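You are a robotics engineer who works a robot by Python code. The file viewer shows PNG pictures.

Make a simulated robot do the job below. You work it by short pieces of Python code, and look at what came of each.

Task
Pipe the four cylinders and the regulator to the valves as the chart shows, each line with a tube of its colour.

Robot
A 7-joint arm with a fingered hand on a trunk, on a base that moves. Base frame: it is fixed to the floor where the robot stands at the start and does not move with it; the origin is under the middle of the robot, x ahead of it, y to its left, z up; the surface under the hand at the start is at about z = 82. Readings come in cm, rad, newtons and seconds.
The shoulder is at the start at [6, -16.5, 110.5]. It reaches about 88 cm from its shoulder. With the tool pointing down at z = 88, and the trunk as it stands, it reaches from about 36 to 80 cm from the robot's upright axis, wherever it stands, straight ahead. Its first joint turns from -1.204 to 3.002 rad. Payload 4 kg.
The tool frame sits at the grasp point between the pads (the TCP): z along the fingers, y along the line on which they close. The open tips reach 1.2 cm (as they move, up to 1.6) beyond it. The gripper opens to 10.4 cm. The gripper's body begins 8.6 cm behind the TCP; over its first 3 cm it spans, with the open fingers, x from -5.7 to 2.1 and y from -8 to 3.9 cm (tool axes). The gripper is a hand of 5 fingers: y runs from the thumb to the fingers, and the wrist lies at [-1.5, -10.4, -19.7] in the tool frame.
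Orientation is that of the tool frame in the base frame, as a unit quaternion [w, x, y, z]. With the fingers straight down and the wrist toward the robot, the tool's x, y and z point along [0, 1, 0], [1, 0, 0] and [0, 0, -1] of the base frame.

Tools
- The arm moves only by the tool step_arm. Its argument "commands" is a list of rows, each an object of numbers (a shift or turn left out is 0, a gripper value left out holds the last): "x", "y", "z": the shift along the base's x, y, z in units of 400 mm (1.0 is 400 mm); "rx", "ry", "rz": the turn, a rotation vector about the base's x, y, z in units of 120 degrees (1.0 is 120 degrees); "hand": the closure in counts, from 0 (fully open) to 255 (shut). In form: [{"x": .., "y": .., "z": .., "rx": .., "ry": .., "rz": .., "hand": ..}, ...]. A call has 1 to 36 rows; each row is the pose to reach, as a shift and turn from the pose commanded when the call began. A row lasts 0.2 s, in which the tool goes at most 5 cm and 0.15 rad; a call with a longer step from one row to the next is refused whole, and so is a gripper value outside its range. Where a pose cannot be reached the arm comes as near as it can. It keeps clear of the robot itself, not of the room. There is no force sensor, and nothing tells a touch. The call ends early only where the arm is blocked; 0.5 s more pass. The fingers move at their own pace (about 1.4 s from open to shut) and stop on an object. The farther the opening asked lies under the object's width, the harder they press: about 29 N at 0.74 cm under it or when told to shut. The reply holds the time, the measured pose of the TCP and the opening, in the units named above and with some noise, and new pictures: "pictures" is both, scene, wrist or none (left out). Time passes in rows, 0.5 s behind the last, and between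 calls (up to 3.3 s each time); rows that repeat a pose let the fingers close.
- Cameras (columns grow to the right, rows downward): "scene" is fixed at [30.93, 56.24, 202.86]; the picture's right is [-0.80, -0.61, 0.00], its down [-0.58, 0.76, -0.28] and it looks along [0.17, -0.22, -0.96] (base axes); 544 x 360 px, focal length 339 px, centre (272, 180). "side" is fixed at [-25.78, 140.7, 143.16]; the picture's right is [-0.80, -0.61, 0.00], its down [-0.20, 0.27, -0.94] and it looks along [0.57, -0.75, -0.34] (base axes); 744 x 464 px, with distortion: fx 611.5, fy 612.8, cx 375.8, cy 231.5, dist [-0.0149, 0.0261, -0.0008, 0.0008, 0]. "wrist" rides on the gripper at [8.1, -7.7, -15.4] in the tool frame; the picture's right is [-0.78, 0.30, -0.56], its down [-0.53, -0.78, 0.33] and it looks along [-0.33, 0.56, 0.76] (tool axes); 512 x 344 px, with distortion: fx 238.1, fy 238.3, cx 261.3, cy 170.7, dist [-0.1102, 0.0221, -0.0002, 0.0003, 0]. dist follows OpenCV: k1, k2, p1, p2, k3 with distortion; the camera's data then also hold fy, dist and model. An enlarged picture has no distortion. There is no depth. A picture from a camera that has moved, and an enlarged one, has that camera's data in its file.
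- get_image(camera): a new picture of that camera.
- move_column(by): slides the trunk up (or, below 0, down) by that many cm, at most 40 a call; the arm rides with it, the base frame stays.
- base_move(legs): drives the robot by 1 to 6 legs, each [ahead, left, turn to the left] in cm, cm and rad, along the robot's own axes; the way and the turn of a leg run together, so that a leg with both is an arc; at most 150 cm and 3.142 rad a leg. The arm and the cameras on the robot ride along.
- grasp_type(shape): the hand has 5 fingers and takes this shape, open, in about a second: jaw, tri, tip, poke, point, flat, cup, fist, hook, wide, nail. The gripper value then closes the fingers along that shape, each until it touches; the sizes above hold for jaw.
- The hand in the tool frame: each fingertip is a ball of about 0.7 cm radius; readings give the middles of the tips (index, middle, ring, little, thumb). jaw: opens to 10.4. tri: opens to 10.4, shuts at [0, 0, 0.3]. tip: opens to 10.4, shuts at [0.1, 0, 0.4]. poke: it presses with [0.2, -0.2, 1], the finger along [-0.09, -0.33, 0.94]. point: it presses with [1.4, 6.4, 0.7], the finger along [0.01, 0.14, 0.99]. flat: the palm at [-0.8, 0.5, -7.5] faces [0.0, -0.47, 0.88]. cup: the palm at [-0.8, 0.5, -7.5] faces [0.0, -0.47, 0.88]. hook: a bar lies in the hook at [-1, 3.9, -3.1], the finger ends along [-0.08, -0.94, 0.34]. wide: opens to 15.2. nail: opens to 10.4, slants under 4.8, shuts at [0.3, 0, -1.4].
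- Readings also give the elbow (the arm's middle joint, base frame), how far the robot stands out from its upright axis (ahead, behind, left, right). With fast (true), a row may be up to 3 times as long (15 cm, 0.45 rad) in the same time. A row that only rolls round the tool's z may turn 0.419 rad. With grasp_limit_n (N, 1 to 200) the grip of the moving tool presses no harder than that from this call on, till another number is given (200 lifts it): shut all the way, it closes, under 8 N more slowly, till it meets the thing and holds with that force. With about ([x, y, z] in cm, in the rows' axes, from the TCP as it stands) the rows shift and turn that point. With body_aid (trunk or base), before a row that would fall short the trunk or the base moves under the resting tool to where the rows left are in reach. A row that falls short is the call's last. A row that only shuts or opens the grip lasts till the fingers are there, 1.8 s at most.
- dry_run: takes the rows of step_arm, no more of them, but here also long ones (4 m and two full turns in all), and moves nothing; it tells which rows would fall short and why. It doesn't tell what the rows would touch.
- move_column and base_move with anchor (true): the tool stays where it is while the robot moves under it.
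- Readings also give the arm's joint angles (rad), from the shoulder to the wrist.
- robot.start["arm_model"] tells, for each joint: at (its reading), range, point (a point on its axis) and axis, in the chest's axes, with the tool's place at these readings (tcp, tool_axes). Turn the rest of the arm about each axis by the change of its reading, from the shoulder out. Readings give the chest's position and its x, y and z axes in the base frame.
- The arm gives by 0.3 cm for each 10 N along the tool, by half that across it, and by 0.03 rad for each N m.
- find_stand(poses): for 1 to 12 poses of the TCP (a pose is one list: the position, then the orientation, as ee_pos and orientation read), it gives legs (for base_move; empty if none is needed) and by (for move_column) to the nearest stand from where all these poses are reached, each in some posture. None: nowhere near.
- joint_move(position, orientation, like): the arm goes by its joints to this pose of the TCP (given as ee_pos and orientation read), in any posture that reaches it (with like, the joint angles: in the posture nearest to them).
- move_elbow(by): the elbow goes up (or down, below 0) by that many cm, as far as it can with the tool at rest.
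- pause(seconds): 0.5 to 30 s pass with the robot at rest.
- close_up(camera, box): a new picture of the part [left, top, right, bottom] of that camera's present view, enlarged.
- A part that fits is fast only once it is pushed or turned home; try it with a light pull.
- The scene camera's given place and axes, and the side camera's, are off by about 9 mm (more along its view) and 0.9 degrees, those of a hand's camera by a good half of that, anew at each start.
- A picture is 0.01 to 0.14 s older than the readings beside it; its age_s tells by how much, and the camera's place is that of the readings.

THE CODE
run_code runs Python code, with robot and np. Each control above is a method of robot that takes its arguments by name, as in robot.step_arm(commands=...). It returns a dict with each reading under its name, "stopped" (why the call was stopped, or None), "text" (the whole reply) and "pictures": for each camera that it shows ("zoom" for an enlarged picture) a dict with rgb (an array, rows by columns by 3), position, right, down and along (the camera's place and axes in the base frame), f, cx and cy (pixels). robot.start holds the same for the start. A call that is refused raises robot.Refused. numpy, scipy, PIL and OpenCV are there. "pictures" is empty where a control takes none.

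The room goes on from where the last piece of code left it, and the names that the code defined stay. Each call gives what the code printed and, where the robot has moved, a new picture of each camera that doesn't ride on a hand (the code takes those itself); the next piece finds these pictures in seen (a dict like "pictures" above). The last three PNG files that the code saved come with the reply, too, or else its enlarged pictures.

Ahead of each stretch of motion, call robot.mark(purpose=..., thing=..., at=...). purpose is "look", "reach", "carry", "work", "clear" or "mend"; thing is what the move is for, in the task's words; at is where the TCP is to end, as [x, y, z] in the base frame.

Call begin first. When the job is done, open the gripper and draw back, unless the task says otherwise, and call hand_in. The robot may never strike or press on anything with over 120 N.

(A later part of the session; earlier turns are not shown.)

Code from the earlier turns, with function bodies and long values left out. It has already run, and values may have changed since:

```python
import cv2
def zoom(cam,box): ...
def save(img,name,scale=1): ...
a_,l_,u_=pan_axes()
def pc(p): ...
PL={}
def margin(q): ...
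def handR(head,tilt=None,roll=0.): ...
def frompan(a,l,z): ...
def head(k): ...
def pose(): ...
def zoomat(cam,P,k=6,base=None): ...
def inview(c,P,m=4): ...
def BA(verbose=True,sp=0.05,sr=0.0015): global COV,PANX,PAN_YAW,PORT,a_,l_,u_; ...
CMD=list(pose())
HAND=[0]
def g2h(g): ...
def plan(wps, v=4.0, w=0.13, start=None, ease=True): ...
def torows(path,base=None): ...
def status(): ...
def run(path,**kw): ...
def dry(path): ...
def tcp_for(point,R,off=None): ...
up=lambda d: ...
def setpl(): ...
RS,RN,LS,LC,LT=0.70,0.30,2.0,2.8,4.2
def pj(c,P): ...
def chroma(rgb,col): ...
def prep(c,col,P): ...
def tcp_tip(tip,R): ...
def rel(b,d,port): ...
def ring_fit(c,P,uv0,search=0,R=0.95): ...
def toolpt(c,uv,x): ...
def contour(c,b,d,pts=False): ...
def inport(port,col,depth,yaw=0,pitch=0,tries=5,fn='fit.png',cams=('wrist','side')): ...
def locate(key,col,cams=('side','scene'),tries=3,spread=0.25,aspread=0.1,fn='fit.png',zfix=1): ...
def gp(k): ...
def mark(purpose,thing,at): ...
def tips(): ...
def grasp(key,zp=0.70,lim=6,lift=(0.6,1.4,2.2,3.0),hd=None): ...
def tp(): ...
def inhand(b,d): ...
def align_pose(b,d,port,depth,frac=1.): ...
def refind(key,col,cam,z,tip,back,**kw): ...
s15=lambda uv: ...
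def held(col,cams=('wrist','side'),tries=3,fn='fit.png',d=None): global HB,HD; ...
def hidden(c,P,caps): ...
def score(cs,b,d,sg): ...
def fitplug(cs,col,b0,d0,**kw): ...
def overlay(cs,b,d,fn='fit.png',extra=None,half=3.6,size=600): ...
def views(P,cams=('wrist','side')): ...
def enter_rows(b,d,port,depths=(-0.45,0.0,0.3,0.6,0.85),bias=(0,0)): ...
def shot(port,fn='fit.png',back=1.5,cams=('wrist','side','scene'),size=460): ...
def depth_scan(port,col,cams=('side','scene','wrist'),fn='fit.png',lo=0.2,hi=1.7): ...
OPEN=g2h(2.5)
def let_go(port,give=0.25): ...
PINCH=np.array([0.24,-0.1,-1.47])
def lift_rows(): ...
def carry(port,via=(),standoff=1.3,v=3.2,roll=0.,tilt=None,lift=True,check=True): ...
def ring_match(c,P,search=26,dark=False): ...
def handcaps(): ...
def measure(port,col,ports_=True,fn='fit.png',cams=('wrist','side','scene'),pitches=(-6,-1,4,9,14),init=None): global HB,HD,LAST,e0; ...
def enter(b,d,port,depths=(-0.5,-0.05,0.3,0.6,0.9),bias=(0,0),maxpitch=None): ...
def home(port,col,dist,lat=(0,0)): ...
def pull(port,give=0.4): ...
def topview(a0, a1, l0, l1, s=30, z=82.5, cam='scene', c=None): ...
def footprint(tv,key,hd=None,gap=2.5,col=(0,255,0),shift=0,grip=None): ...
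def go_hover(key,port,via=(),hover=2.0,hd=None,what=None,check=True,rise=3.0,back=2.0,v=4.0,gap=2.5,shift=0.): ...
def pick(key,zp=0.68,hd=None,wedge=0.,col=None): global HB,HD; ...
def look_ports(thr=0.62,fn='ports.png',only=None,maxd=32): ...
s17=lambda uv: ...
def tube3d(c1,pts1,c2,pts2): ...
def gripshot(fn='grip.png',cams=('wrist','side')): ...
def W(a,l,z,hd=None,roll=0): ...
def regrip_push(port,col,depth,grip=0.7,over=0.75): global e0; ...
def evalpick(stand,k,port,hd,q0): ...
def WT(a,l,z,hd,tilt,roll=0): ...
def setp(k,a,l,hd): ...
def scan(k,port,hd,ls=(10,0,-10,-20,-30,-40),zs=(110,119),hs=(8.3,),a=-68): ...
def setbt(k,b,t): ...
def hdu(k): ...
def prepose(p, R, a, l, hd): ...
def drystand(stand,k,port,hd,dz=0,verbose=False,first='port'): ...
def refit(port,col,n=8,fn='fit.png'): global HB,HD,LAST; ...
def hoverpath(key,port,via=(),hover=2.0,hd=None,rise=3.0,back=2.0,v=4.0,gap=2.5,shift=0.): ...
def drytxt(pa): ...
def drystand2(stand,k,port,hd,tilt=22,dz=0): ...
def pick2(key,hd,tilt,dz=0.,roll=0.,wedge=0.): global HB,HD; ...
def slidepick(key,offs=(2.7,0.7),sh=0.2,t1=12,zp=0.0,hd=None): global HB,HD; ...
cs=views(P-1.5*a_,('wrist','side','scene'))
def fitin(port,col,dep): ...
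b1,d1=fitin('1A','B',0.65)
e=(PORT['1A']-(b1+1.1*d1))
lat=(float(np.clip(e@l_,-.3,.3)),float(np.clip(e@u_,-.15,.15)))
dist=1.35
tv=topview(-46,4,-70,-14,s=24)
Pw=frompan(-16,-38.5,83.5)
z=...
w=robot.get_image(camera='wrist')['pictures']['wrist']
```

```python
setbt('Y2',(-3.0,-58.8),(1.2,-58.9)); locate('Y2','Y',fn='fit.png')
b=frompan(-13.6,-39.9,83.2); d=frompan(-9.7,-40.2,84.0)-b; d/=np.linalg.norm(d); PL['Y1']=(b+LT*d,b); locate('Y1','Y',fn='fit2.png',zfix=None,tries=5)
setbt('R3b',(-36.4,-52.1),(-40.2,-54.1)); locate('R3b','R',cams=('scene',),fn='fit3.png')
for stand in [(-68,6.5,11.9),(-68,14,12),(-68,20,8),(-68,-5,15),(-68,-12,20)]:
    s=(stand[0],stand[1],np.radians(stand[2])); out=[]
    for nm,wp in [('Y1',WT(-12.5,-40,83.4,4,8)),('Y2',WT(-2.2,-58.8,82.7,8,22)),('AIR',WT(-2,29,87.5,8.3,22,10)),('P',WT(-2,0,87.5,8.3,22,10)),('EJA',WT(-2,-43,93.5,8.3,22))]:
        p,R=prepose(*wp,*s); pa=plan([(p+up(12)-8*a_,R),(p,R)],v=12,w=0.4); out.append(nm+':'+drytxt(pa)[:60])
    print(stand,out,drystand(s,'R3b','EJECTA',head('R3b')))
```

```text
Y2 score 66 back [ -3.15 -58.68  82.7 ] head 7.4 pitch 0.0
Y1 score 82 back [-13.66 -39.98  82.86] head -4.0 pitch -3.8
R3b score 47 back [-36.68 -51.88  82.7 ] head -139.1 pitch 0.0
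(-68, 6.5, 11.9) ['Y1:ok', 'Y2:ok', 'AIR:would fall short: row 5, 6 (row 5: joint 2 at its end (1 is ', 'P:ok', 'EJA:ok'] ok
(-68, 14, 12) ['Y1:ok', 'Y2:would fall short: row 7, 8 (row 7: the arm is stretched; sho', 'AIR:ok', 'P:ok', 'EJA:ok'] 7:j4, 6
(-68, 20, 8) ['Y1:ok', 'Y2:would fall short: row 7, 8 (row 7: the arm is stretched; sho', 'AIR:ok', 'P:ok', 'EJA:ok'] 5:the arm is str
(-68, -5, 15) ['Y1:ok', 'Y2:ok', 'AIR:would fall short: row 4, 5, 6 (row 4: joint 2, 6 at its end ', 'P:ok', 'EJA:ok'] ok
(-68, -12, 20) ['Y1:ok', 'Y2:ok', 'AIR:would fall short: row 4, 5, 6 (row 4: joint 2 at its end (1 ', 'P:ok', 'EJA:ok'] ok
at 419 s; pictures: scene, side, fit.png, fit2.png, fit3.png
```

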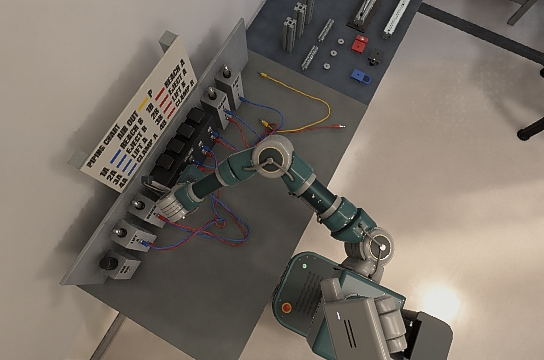

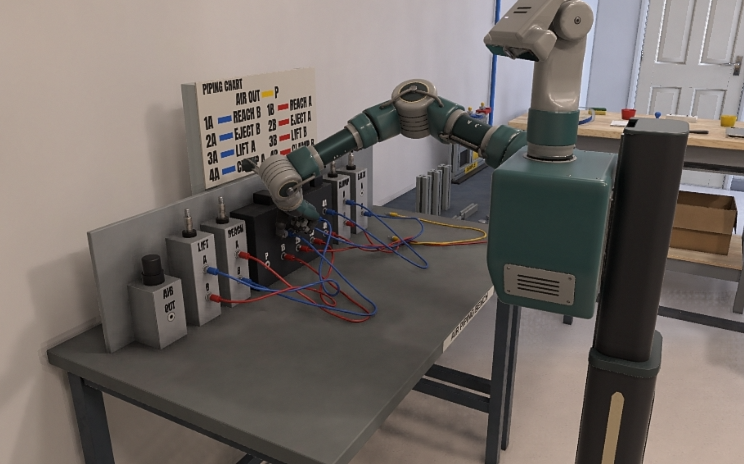

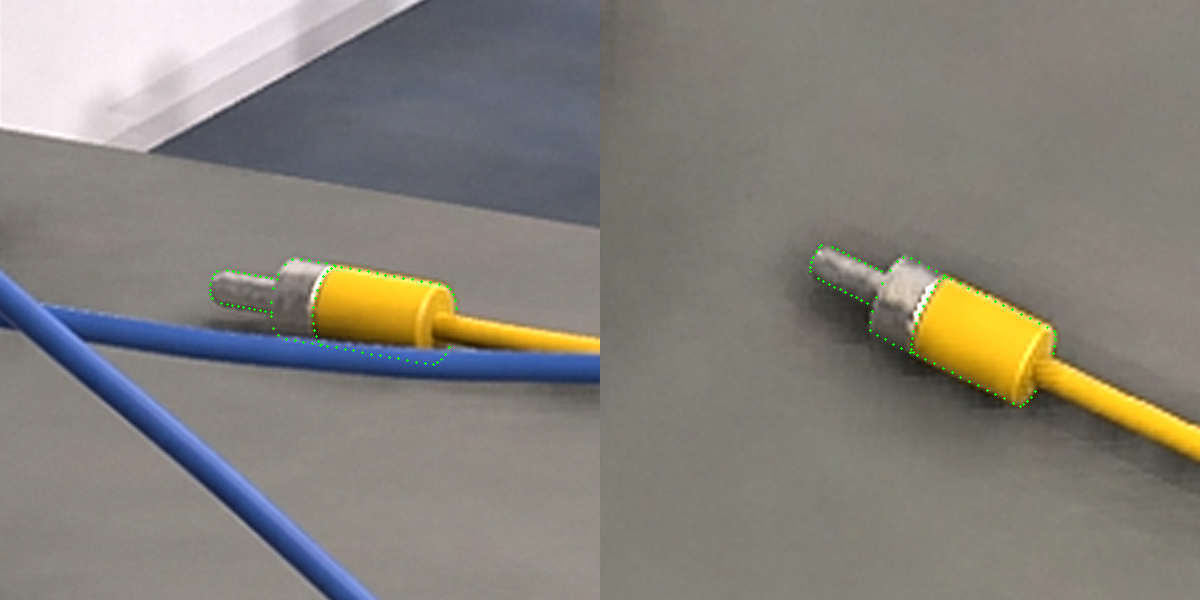

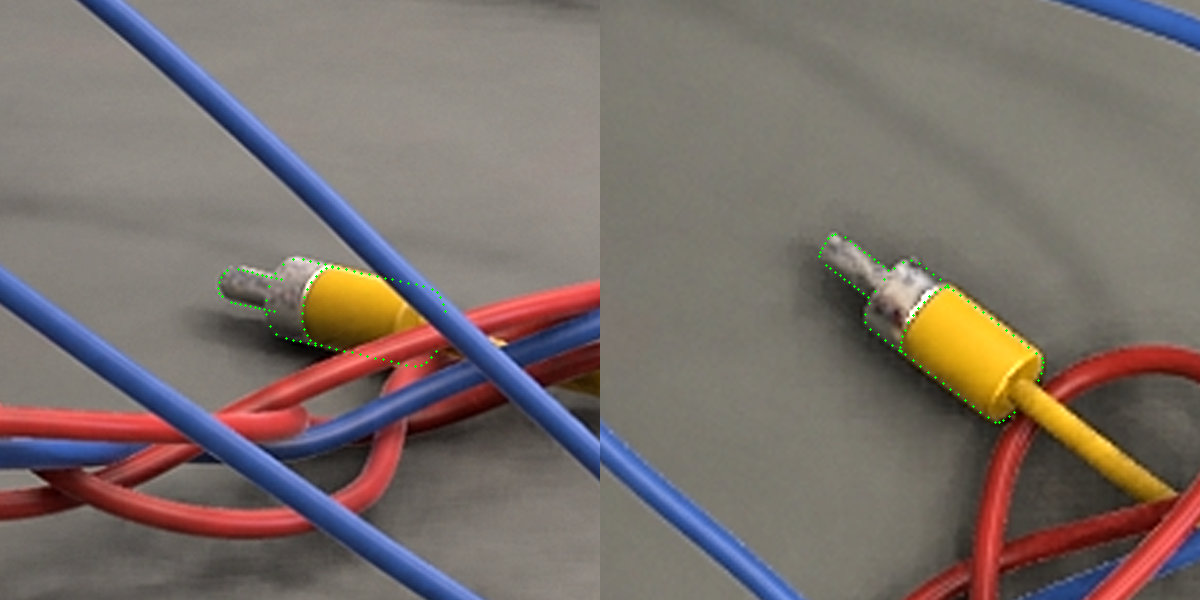

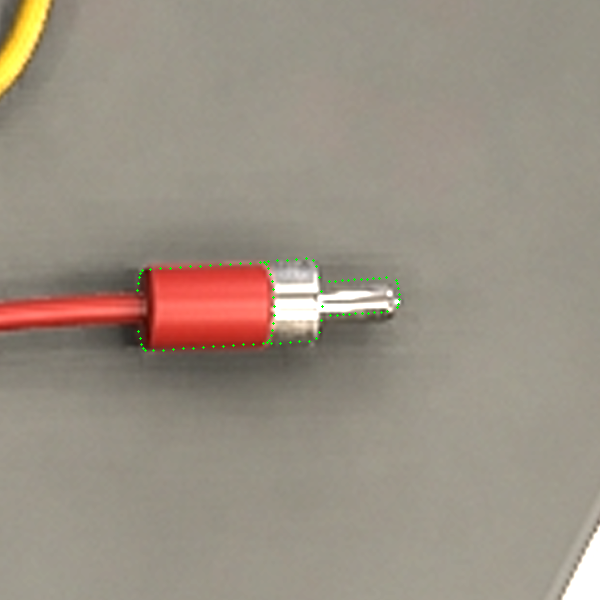

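```python
key='Y1'; t,b0=PL[key]; dn=(t-b0)/LT; hdY=np.radians(0); Rg=handR(hdY,np.radians(6)); g=b0+1.3*dn; p=tcp_for(g,Rg)
pa=let_go('1A',give=0.0); st=pa[-1][:2]; h0=HAND[0]; HAND[0]=OPEN
pa+=plan([(st[0]+up(3.8)-2*a_,st[1]),WT(-10,-22,100,6,16),(p+up(10)-1.5*a_-1.0*l_,Rg,g2h(2.3)),(p+up(2.2),Rg,g2h(2.3))],start=st); HAND[0]=h0
tx=drytxt(pa); print(tx)
cam=[pc(q+R@np.array([8.1,-7.7,-15.4])).round(1) for q,R,_ in pa]; print(np.array(cam)[2:])
PA=pa
```

```text
ok
[[  0.1   2.  111.5]
 [ -1.8   1.  114.1]
 [ -3.   -2.3 114.9]
 [ -4.   -5.8 115.2]
 [ -4.9  -9.4 115.5]
 [ -5.7 -13.  115.6]
 [ -6.1 -16.7 115.4]
 [ -6.4 -20.4 114.8]
 [ -6.7 -24.1 113.9]
 [ -6.9 -27.7 112.8]
 [ -7.  -31.2 111.1]
 [ -6.8 -34.3 108.6]
 [ -6.2 -34.6 104.8]
 [ -5.4 -34.1 101.2]
 [ -5.  -33.7  99.6]]
at 419 s; pictures: scene, side
```

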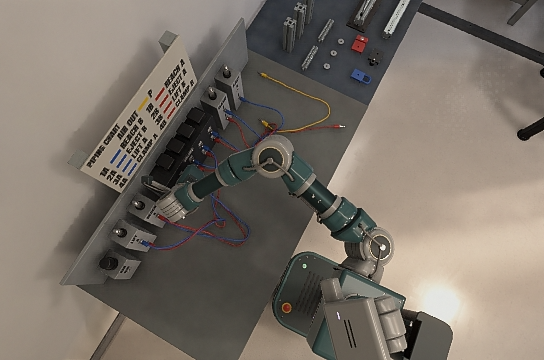

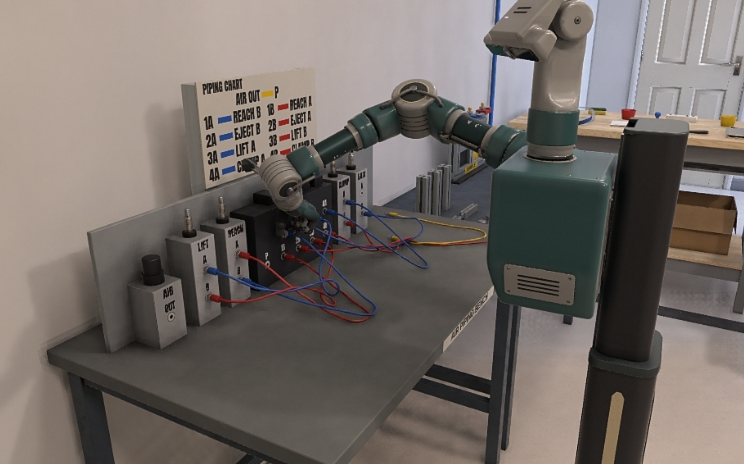

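```python
mark('reach','yellow tube, plug caught at the red line',p)
run(PA); tips(); depth_scan('1A','B',cams=('side','scene'))
locate('Y1','Y',cams=('wrist',),fn='fit2.png',zfix=1) if False else None
t,b0=PL['Y1']; cs=views(b0+0.0*dn,('wrist',)); overlay(cs,b0,dn,'fit2.png',half=6,size=800); gripshot(cams=('side','scene'))
```

```text
t 423.5 tcp(pan) [-12.53 -40.35  83.28] err [-0.03 -0.01 -0.21] [ 0.12  0.16 -0.11] gap 2.39 idx [ 0.22  1.96 -1.36] th [ 0.27 -1.91 -1.65] q [ 1.74  1.11 -2.14  1.49 -2.06  1.47 -0.84] chest z 113.87
tips [-12.73 -42.31  84.65] [-12.15 -38.48  84.95] dist 3.88
depth 1A side 1.34 (35) scene 1.34 (41)
Traceback (most recent call last):
  File "code213", line 4, in <module>
    t,b0=PL['Y1']; cs=views(b0+0.0*dn,('wrist',)); overlay(cs,b0,dn,'fit2.png',half=6,size=800); gripshot(cams=('side','scene'))
                                                   ~~~~~~~^^^^^^^^^^^^^^^^^^^^^^^^^^^^^^^^^^^^^
  File "code57", line 38, in overlay
    cen=pj(c,b+d*2.6)[0]; s=size/(2*half*c['ppc'])
        ~~^^^^^^^^^^^
  File "code20", line 5, in pj
    Q=(np.atleast_2d(P)-c['position'])@c['_R'].T; return Q[:,:2]/Q[:,2:]*c['f']+[c['cx'],c['cy']]
                                       ~^^^^^^
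KeyError: '_R'
at 423 s; pictures: scene, side, fit.png
```

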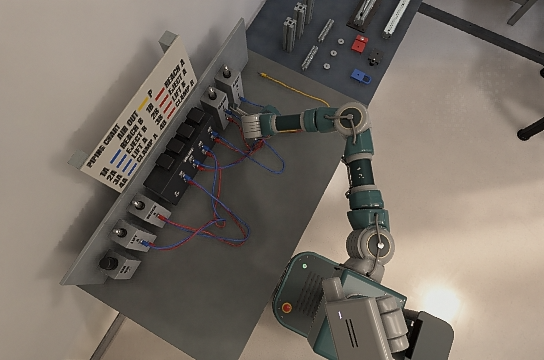

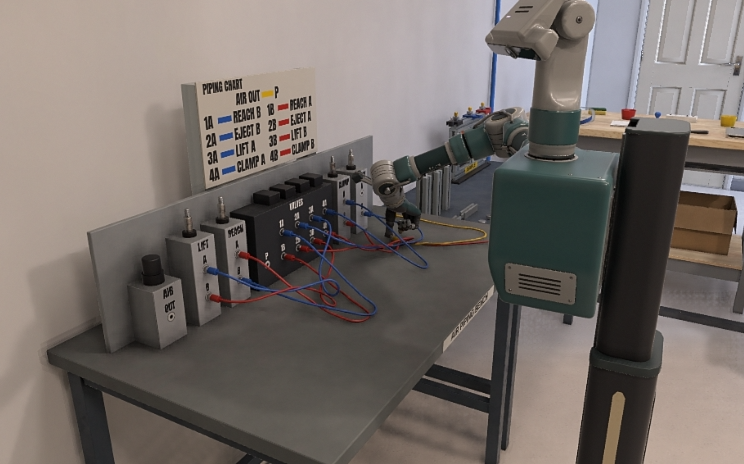

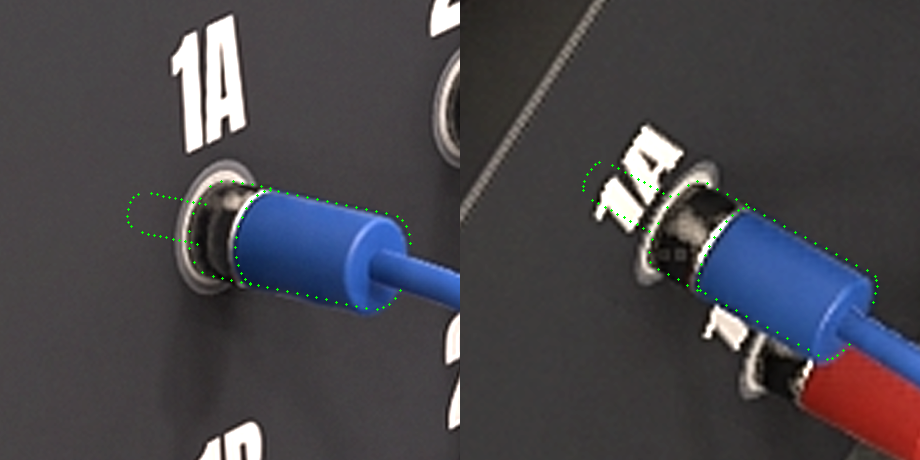

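```python
locate('Y1','Y',cams=('wrist','side'),fn='fit2.png',zfix=None,tries=4,spread=0.12,aspread=0.05); gripshot(cams=('wrist','side'))
```

```text
Y1 score 64 back [-13.81 -39.9   82.81] head -3.9 pitch -2.6
at 423 s; pictures: fit2.png, grip.png
```

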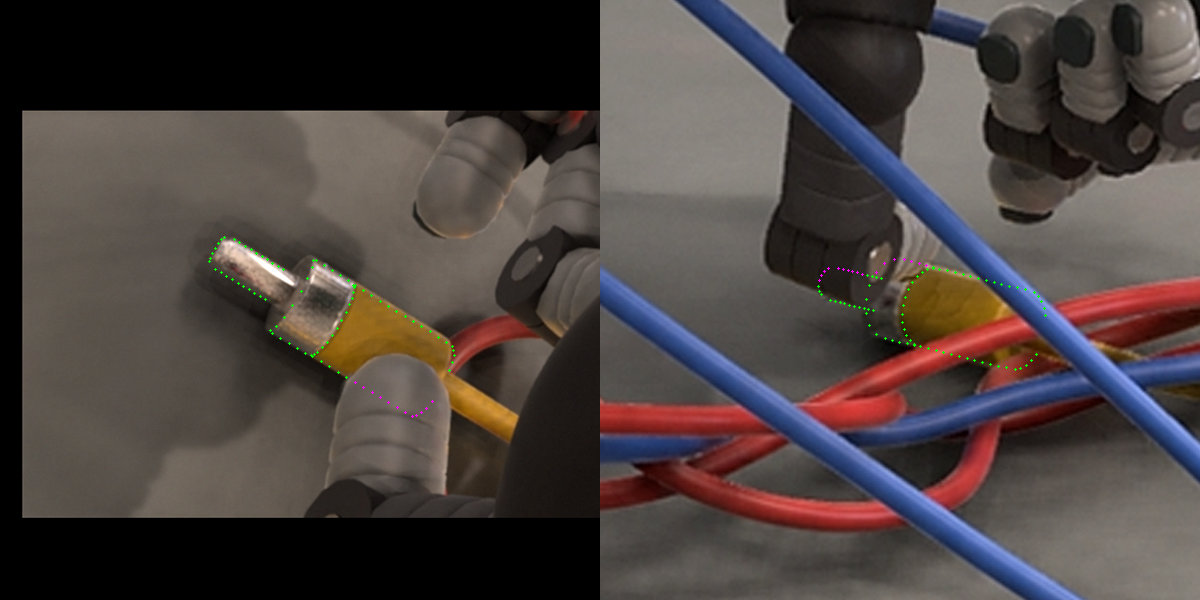

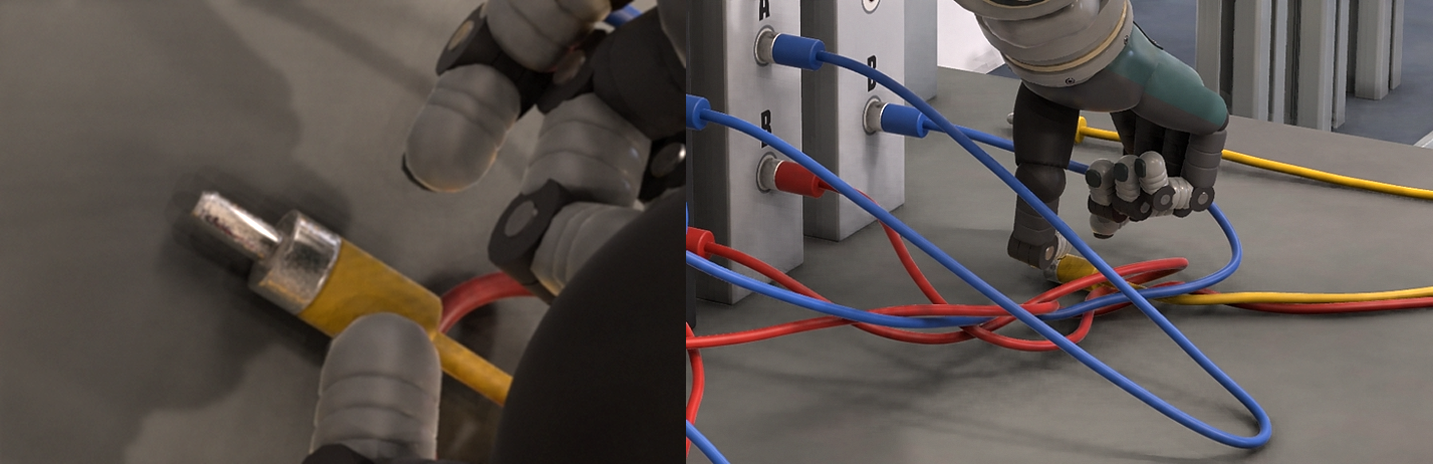

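```python
t,b0=PL['Y1']; dn=(t-b0)/LT; dh=np.r_[dn[:2],0]/np.linalg.norm(dn[:2]); g=b0+1.3*dh; g[2]=82.74; Rg=handR(hdY,np.radians(6)); p=tcp_for(g,Rg); CMD[:]=pose()
pa=plan([(p+up(0.9),Rg),(p,Rg)],v=1.2)+[(p,Rg,255)]*4
run(pa,grasp_limit_n=5); P=tips(); dist=np.linalg.norm(P[0]-P[1])
if 2.15<dist<2.75:
    mark('work','free the yellow plug from the red strand',p-2.8*dh+up(0.6))
    run([(p+up(0.6)+0.1*dh,Rg,255),(p+up(1.4)+0.1*dh,Rg,255)],grasp_limit_n=15); tips()
gripshot(cams=('wrist','side'))
```

```text
t 425.7 tcp(pan) [-12.71 -40.32  81.25] err [-0.07 -0.06 -0.  ] [ 0.12  0.16 -0.11] gap 0.99 idx [ 0.39  1.04 -1.43] th [ 0.29 -1.45 -1.7 ] q [ 1.69  1.11 -2.13  1.48 -2.07  1.45 -0.83] chest z 113.52
tips [-12.63 -41.38  82.71] [-12.39 -38.9   82.97] dist 2.51
t 426.6 tcp(pan) [-12.54 -40.5   82.66] err [ 0.03 -0.22  0.01] [ 0.12  0.16 -0.11] gap 0.77 idx [ 0.33  1.02 -1.39] th [ 0.21 -1.25 -1.6 ] q [ 1.72  1.12 -2.12  1.48 -2.06  1.47 -0.85] chest z 113.52
tips [-12.5  -41.54  84.07] [-12.31 -39.28  84.28] dist 2.28
at 427 s; pictures: scene, side, grip.png
```

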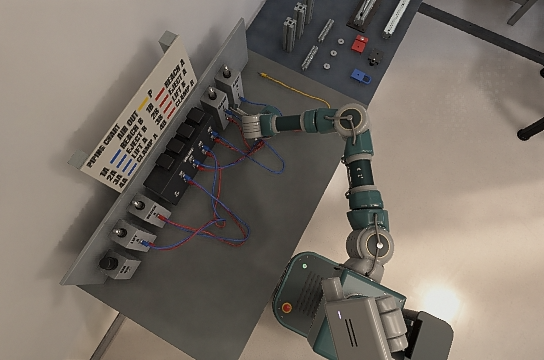

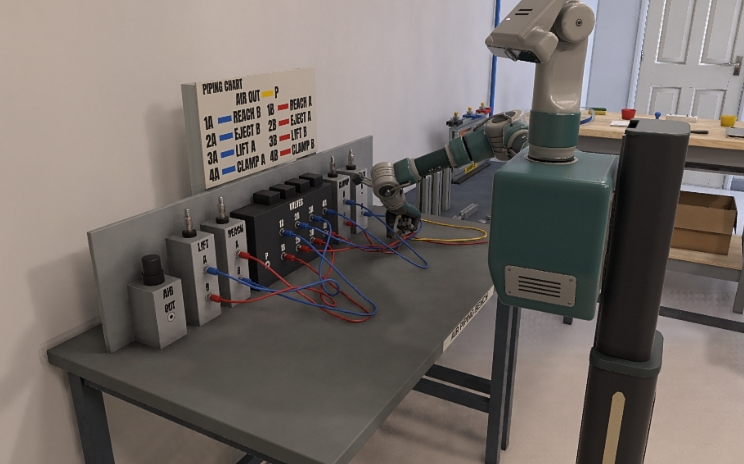

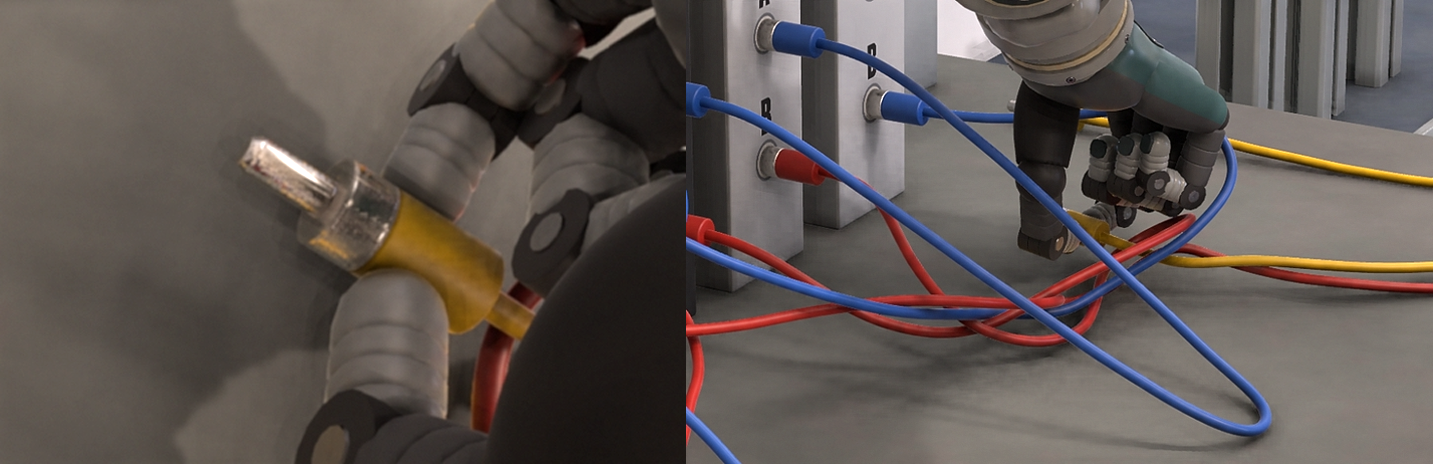

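```python
Pw=frompan(-14.5,-40.3,83.6)
z=zoomat('side',Pw,k=16); im=cv2.resize(z['rgb'],None,fx=1200/z['rgb'].shape[1],fy=1200/z['rgb'].shape[1],interpolation=cv2.INTER_CUBIC); save(np.clip(im*1.8,0,255),'side_w.png')
zw=zoomat('wrist',Pw,k=4); im=cv2.resize(zw['rgb'],None,fx=1000/zw['rgb'].shape[1],fy=1000/zw['rgb'].shape[1],interpolation=cv2.INTER_CUBIC); save(np.clip(im*1.8,0,255),'w.png')
pt,Rt=pose(); m=pt+Rt@PINCH; d0=np.array([np.cos(0.35),0,np.sin(0.35)]); PL['Y1']=(m+(LT-1.3)*d0,m-1.3*d0); locate('Y1','Y',cams=('wrist','side'),fn='fit2.png',zfix=None,tries=4,spread=0.12,aspread=0.08)
```

```text
Y1 score 49 back [-13.62 -40.28  83.99] head 0.6 pitch 6.2
at 427 s; pictures: side_w.png, w.png, fit2.png
```

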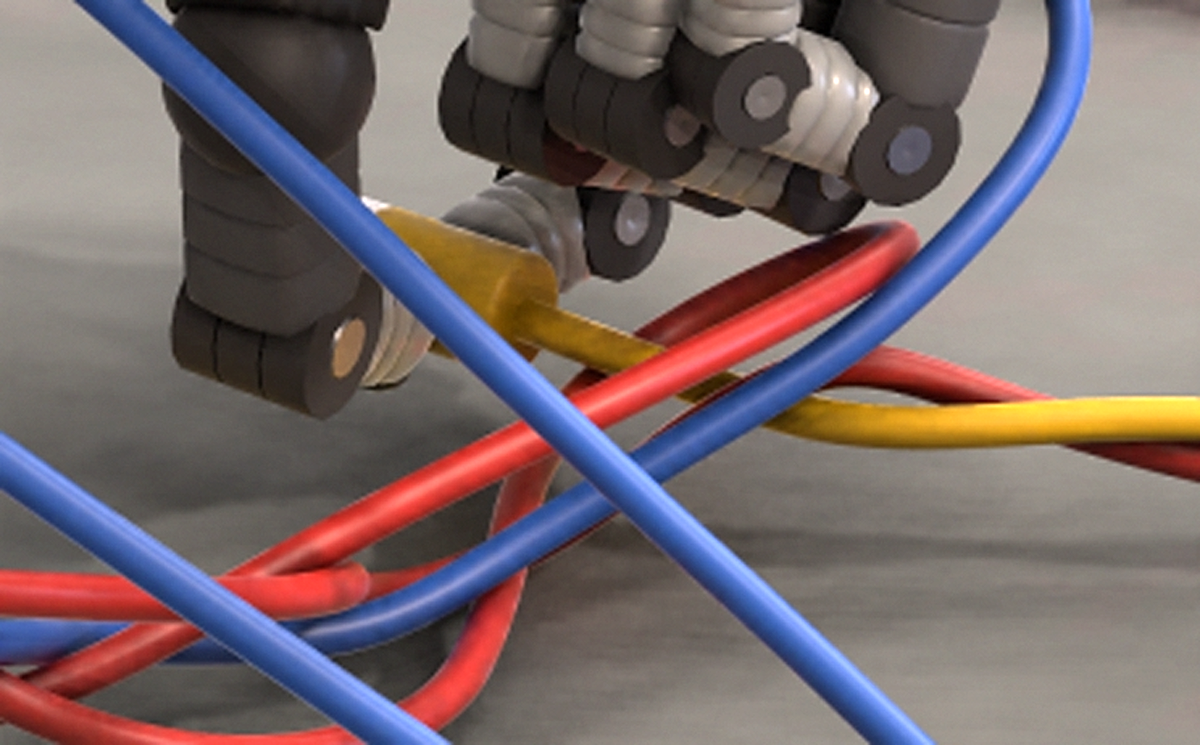

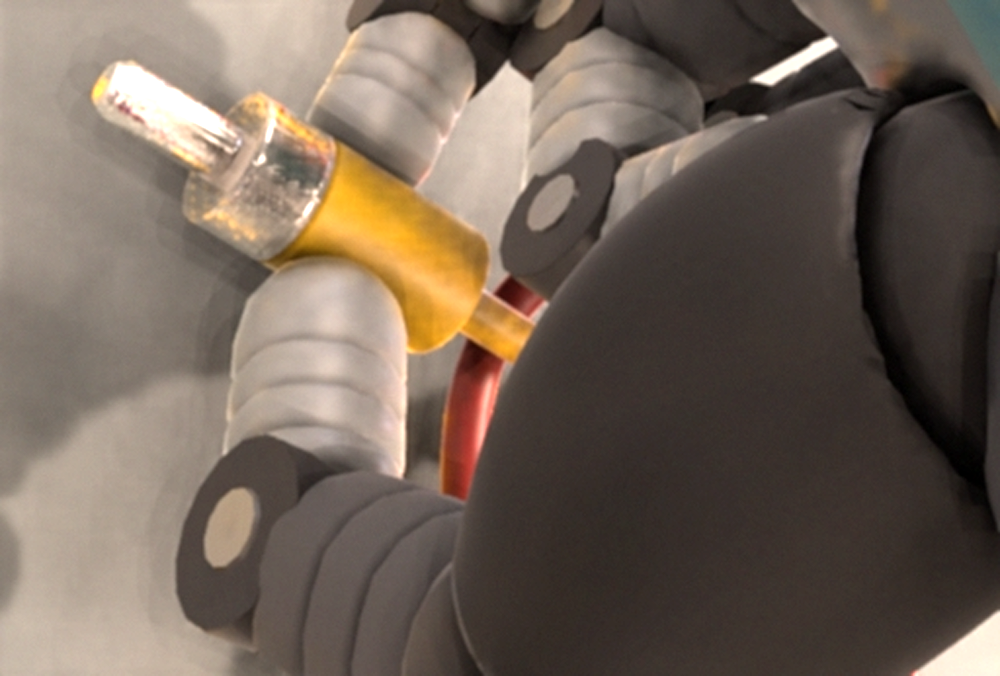

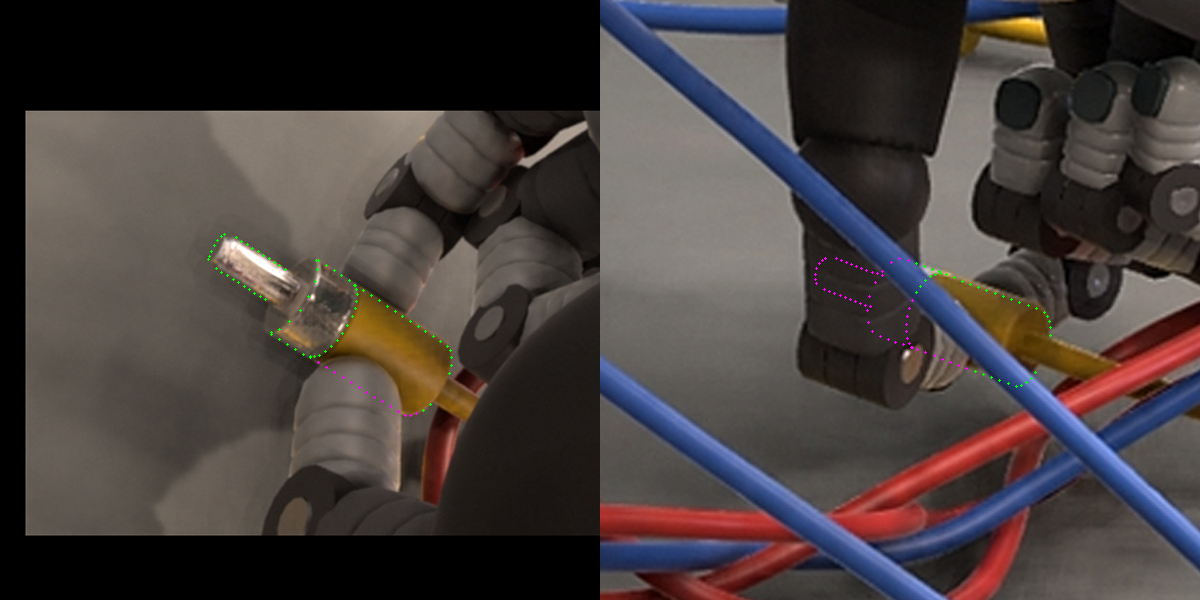

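```python
p0,R0=CMD; m0=p0+R0@PINCH; R1=handR(hdY,np.radians(30)); m1=m0+up(0.15)
run(plan([(tcp_for(m1,R1),R1,255)],w=0.11)); tips()
def weaveshot(Pw):
    z=zoomat('side',Pw,k=14); a=cv2.resize(z['rgb'],(900,560),interpolation=cv2.INTER_CUBIC)
    zw=zoomat('wrist',Pw,k=3.5); b=cv2.resize(zw['rgb'],(834,560),interpolation=cv2.INTER_CUBIC); save(np.clip(np.hstack([a*1.8,b*1.6]),0,255),'weave.png')
weaveshot(Pw)
```

```text
t 427.9 tcp(pan) [-11.81 -40.69  82.94] err [ 0.17 -0.3   0.04] [0.11 0.45 0.03] gap 0.77 idx [ 0.39  0.96 -1.37] th [ 0.21 -1.25 -1.6 ] q [ 1.67  1.27 -2.12  1.73 -2.45  1.32 -0.42] chest z 113.53
tips [-12.28 -41.59  84.32] [-12.23 -39.37  84.44] dist 2.23
at 428 s; pictures: scene, side, weave.png
```

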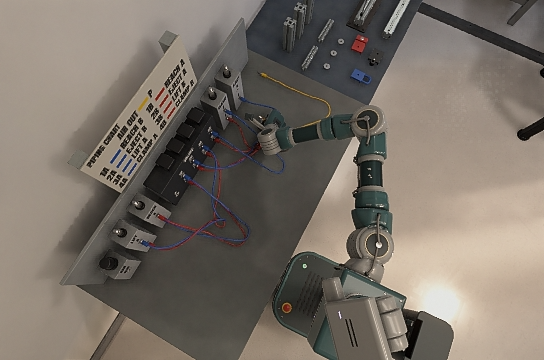

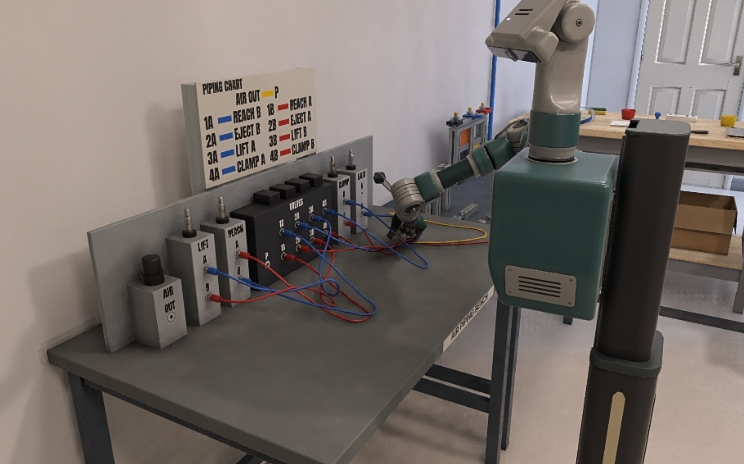

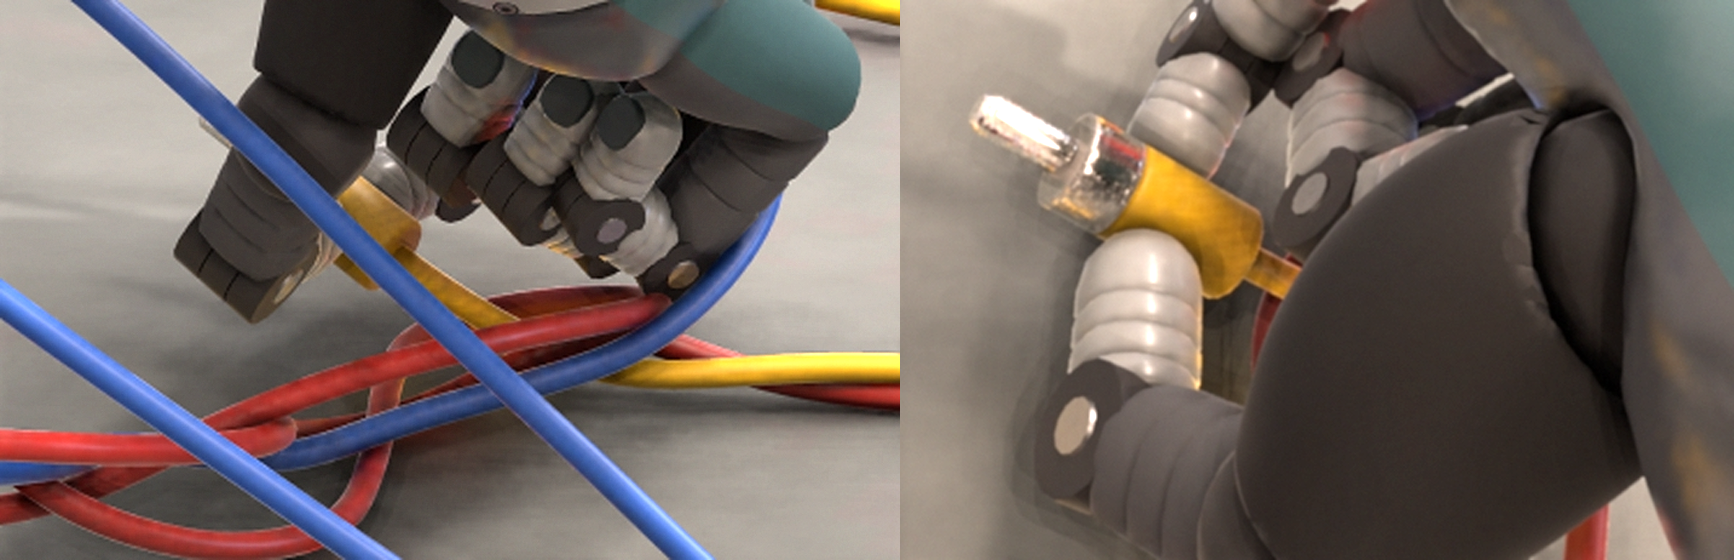

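```python
p0,R0=CMD
run([(p0-0.6*dh+up(0.15),R0,255),(p0-1.4*dh+up(0.2),R0,255),(p0-2.1*dh+up(0.1),R0,255),(p0-2.6*dh-up(0.1),R0,255)]); tips(); weaveshot(frompan(-15.5,-40.3,83.4))
```

```text
t 429.1 tcp(pan) [-13.88 -39.79  82.78] err [ 0.59  0.11 -0.02] [-0.35  0.45  0.86] gap 0.75 idx [ 0.39  0.96 -1.37] th [ 0.21 -1.25 -1.6 ] q [ 1.67  1.33 -2.12  1.83 -2.5   1.36 -0.41] chest z 113.4
tips [-14.34 -40.69  84.17] [-14.32 -38.47  84.27] dist 2.23
at 429 s; pictures: scene, side, weave.png
```

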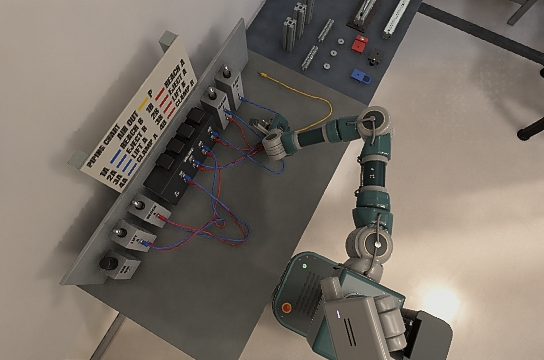

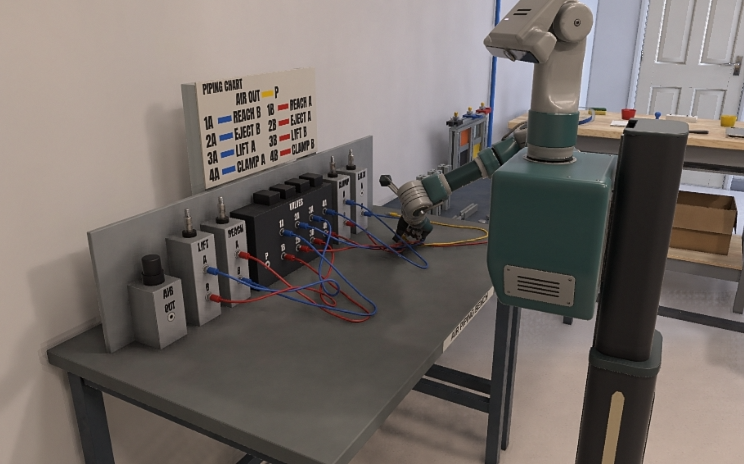

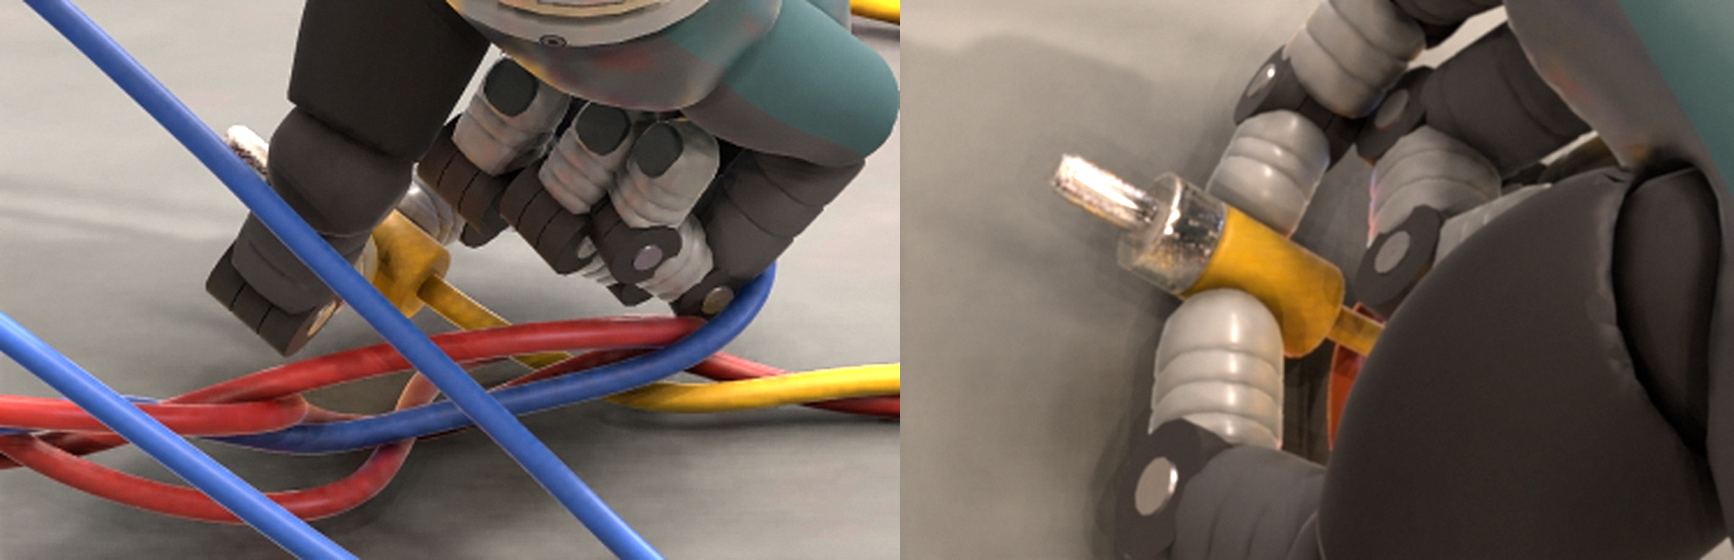

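```python
tv=topview(-46,4,-70,-8,s=22); save(tv[0],'top.png',1.0)
z=zoom('side',[330,195,470,282]); save(np.clip(cv2.resize(z['rgb'],None,fx=2,fy=2,interpolation=cv2.INTER_CUBIC)*1.5,0,255),'side.png')
w=robot.get_image(camera='wrist')['pictures']['wrist']; z=zoom('wrist',[100,60,440,288]); save(np.clip(cv2.resize(z['rgb'],None,fx=2.4,fy=2.4,interpolation=cv2.INTER_CUBIC)*1.4,0,255),'w.png')
```

```text
at 429 s; pictures: top.png, side.png, w.png
```

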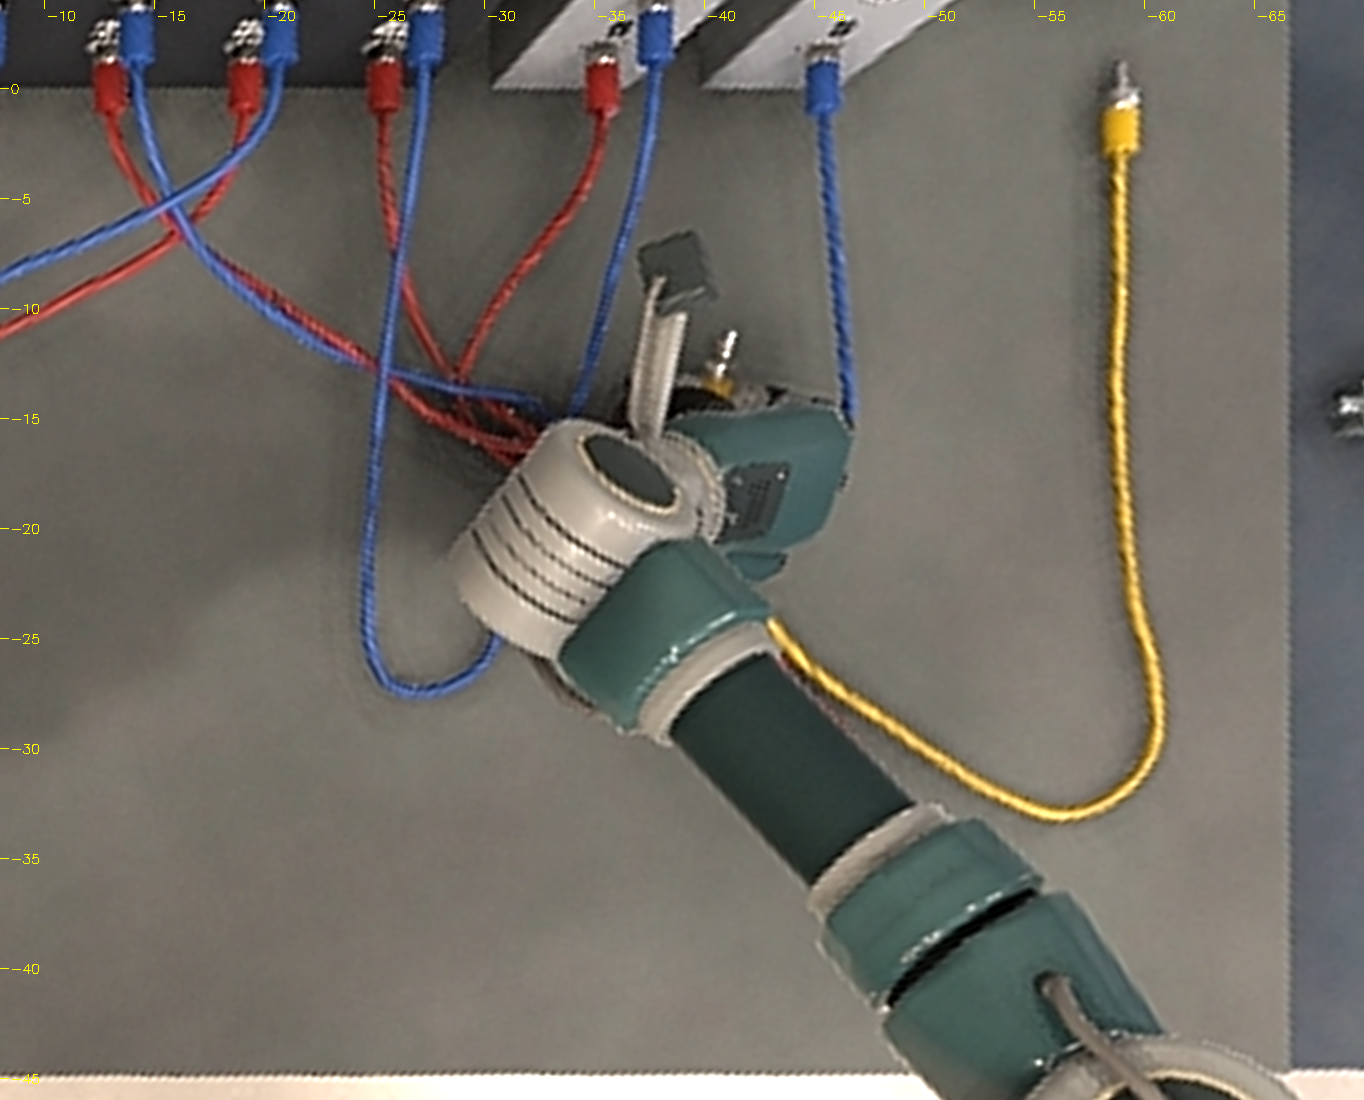

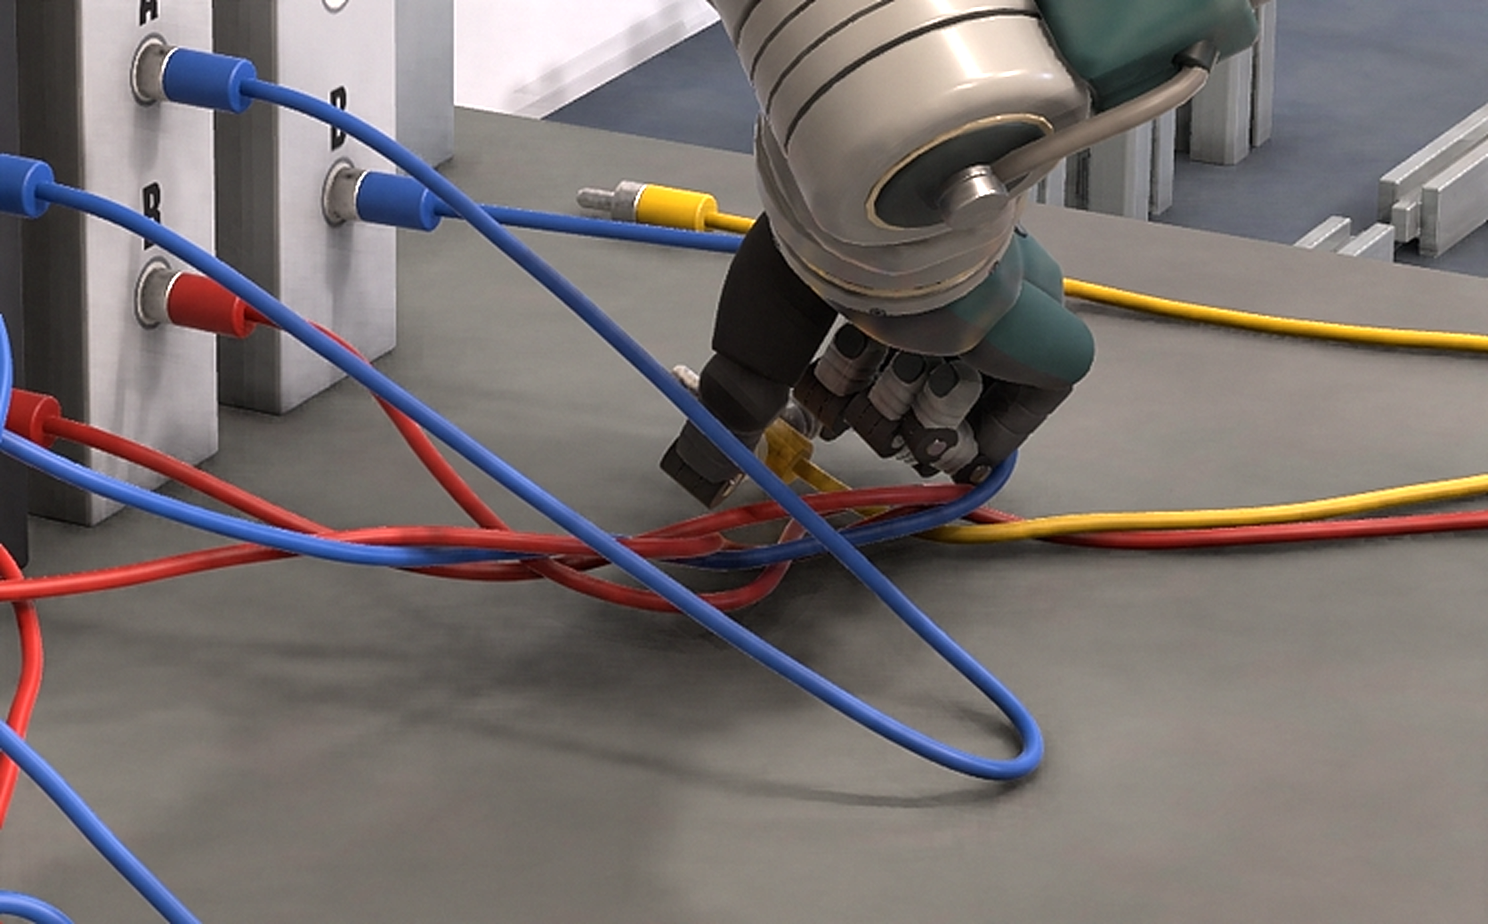

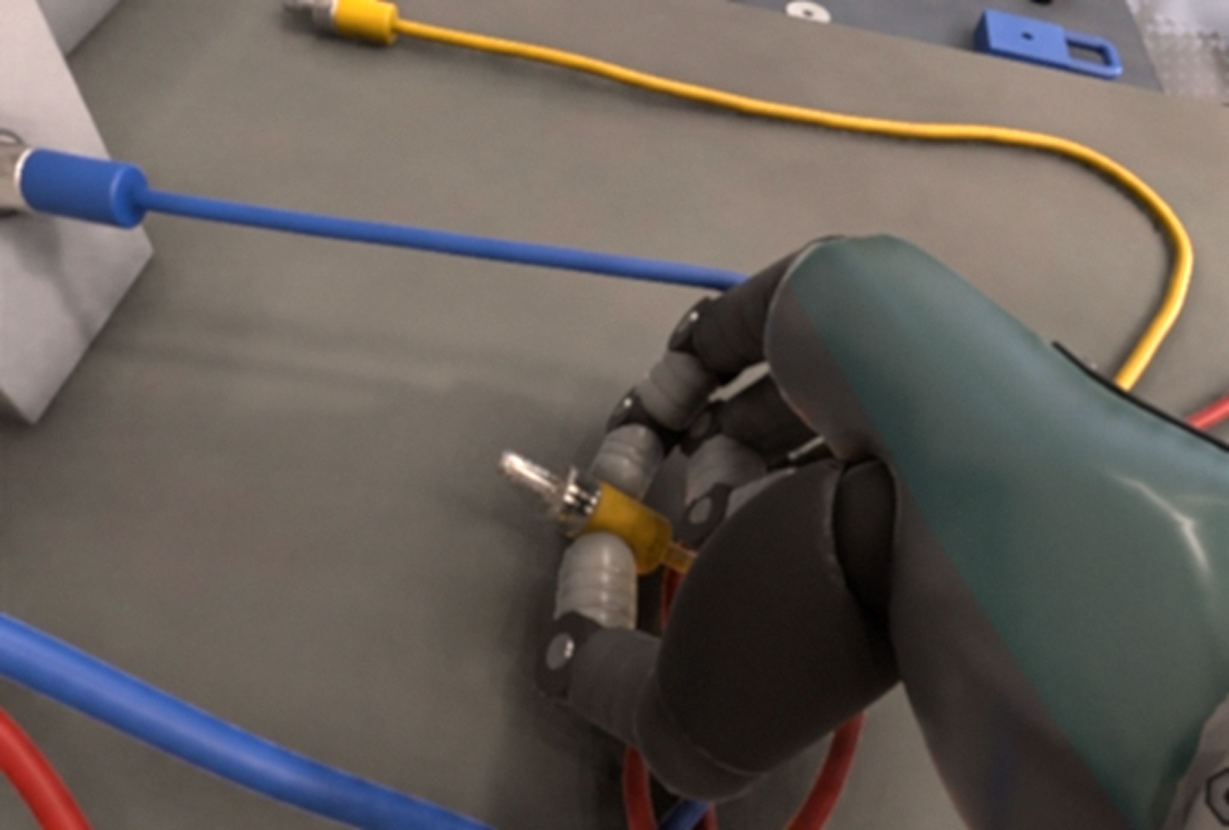

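```python
p0,R0=CMD; m0=p0+R0@PINCH; R1=handR(hdY,np.radians(30),np.radians(-17)); m1=m0+up(0.45)
pa=plan([(tcp_for(m1,R1),R1,255)],w=0.11); run(pa); tips(); weaveshot(frompan(-16.5,-40.0,83.4))
print(drytxt(plan([(tcp_for(m1-3*dh,R1),R1,255)],v=0.8)))
```

```text
t 430.3 tcp(pan) [-14.04 -40.59  83.36] err [ 0.55 -0.29  0.02] [0.05 0.54 0.5 ] gap 0.75 idx [ 0.39  0.96 -1.37] th [ 0.21 -1.25 -1.6 ] q [ 1.64  1.2  -2.2   1.82 -2.65  1.58 -0.34] chest z 113.65
tips [-14.44 -41.06  84.96] [-14.42 -38.89  84.43] dist 2.23
ok
at 430 s; pictures: scene, side, weave.png
```

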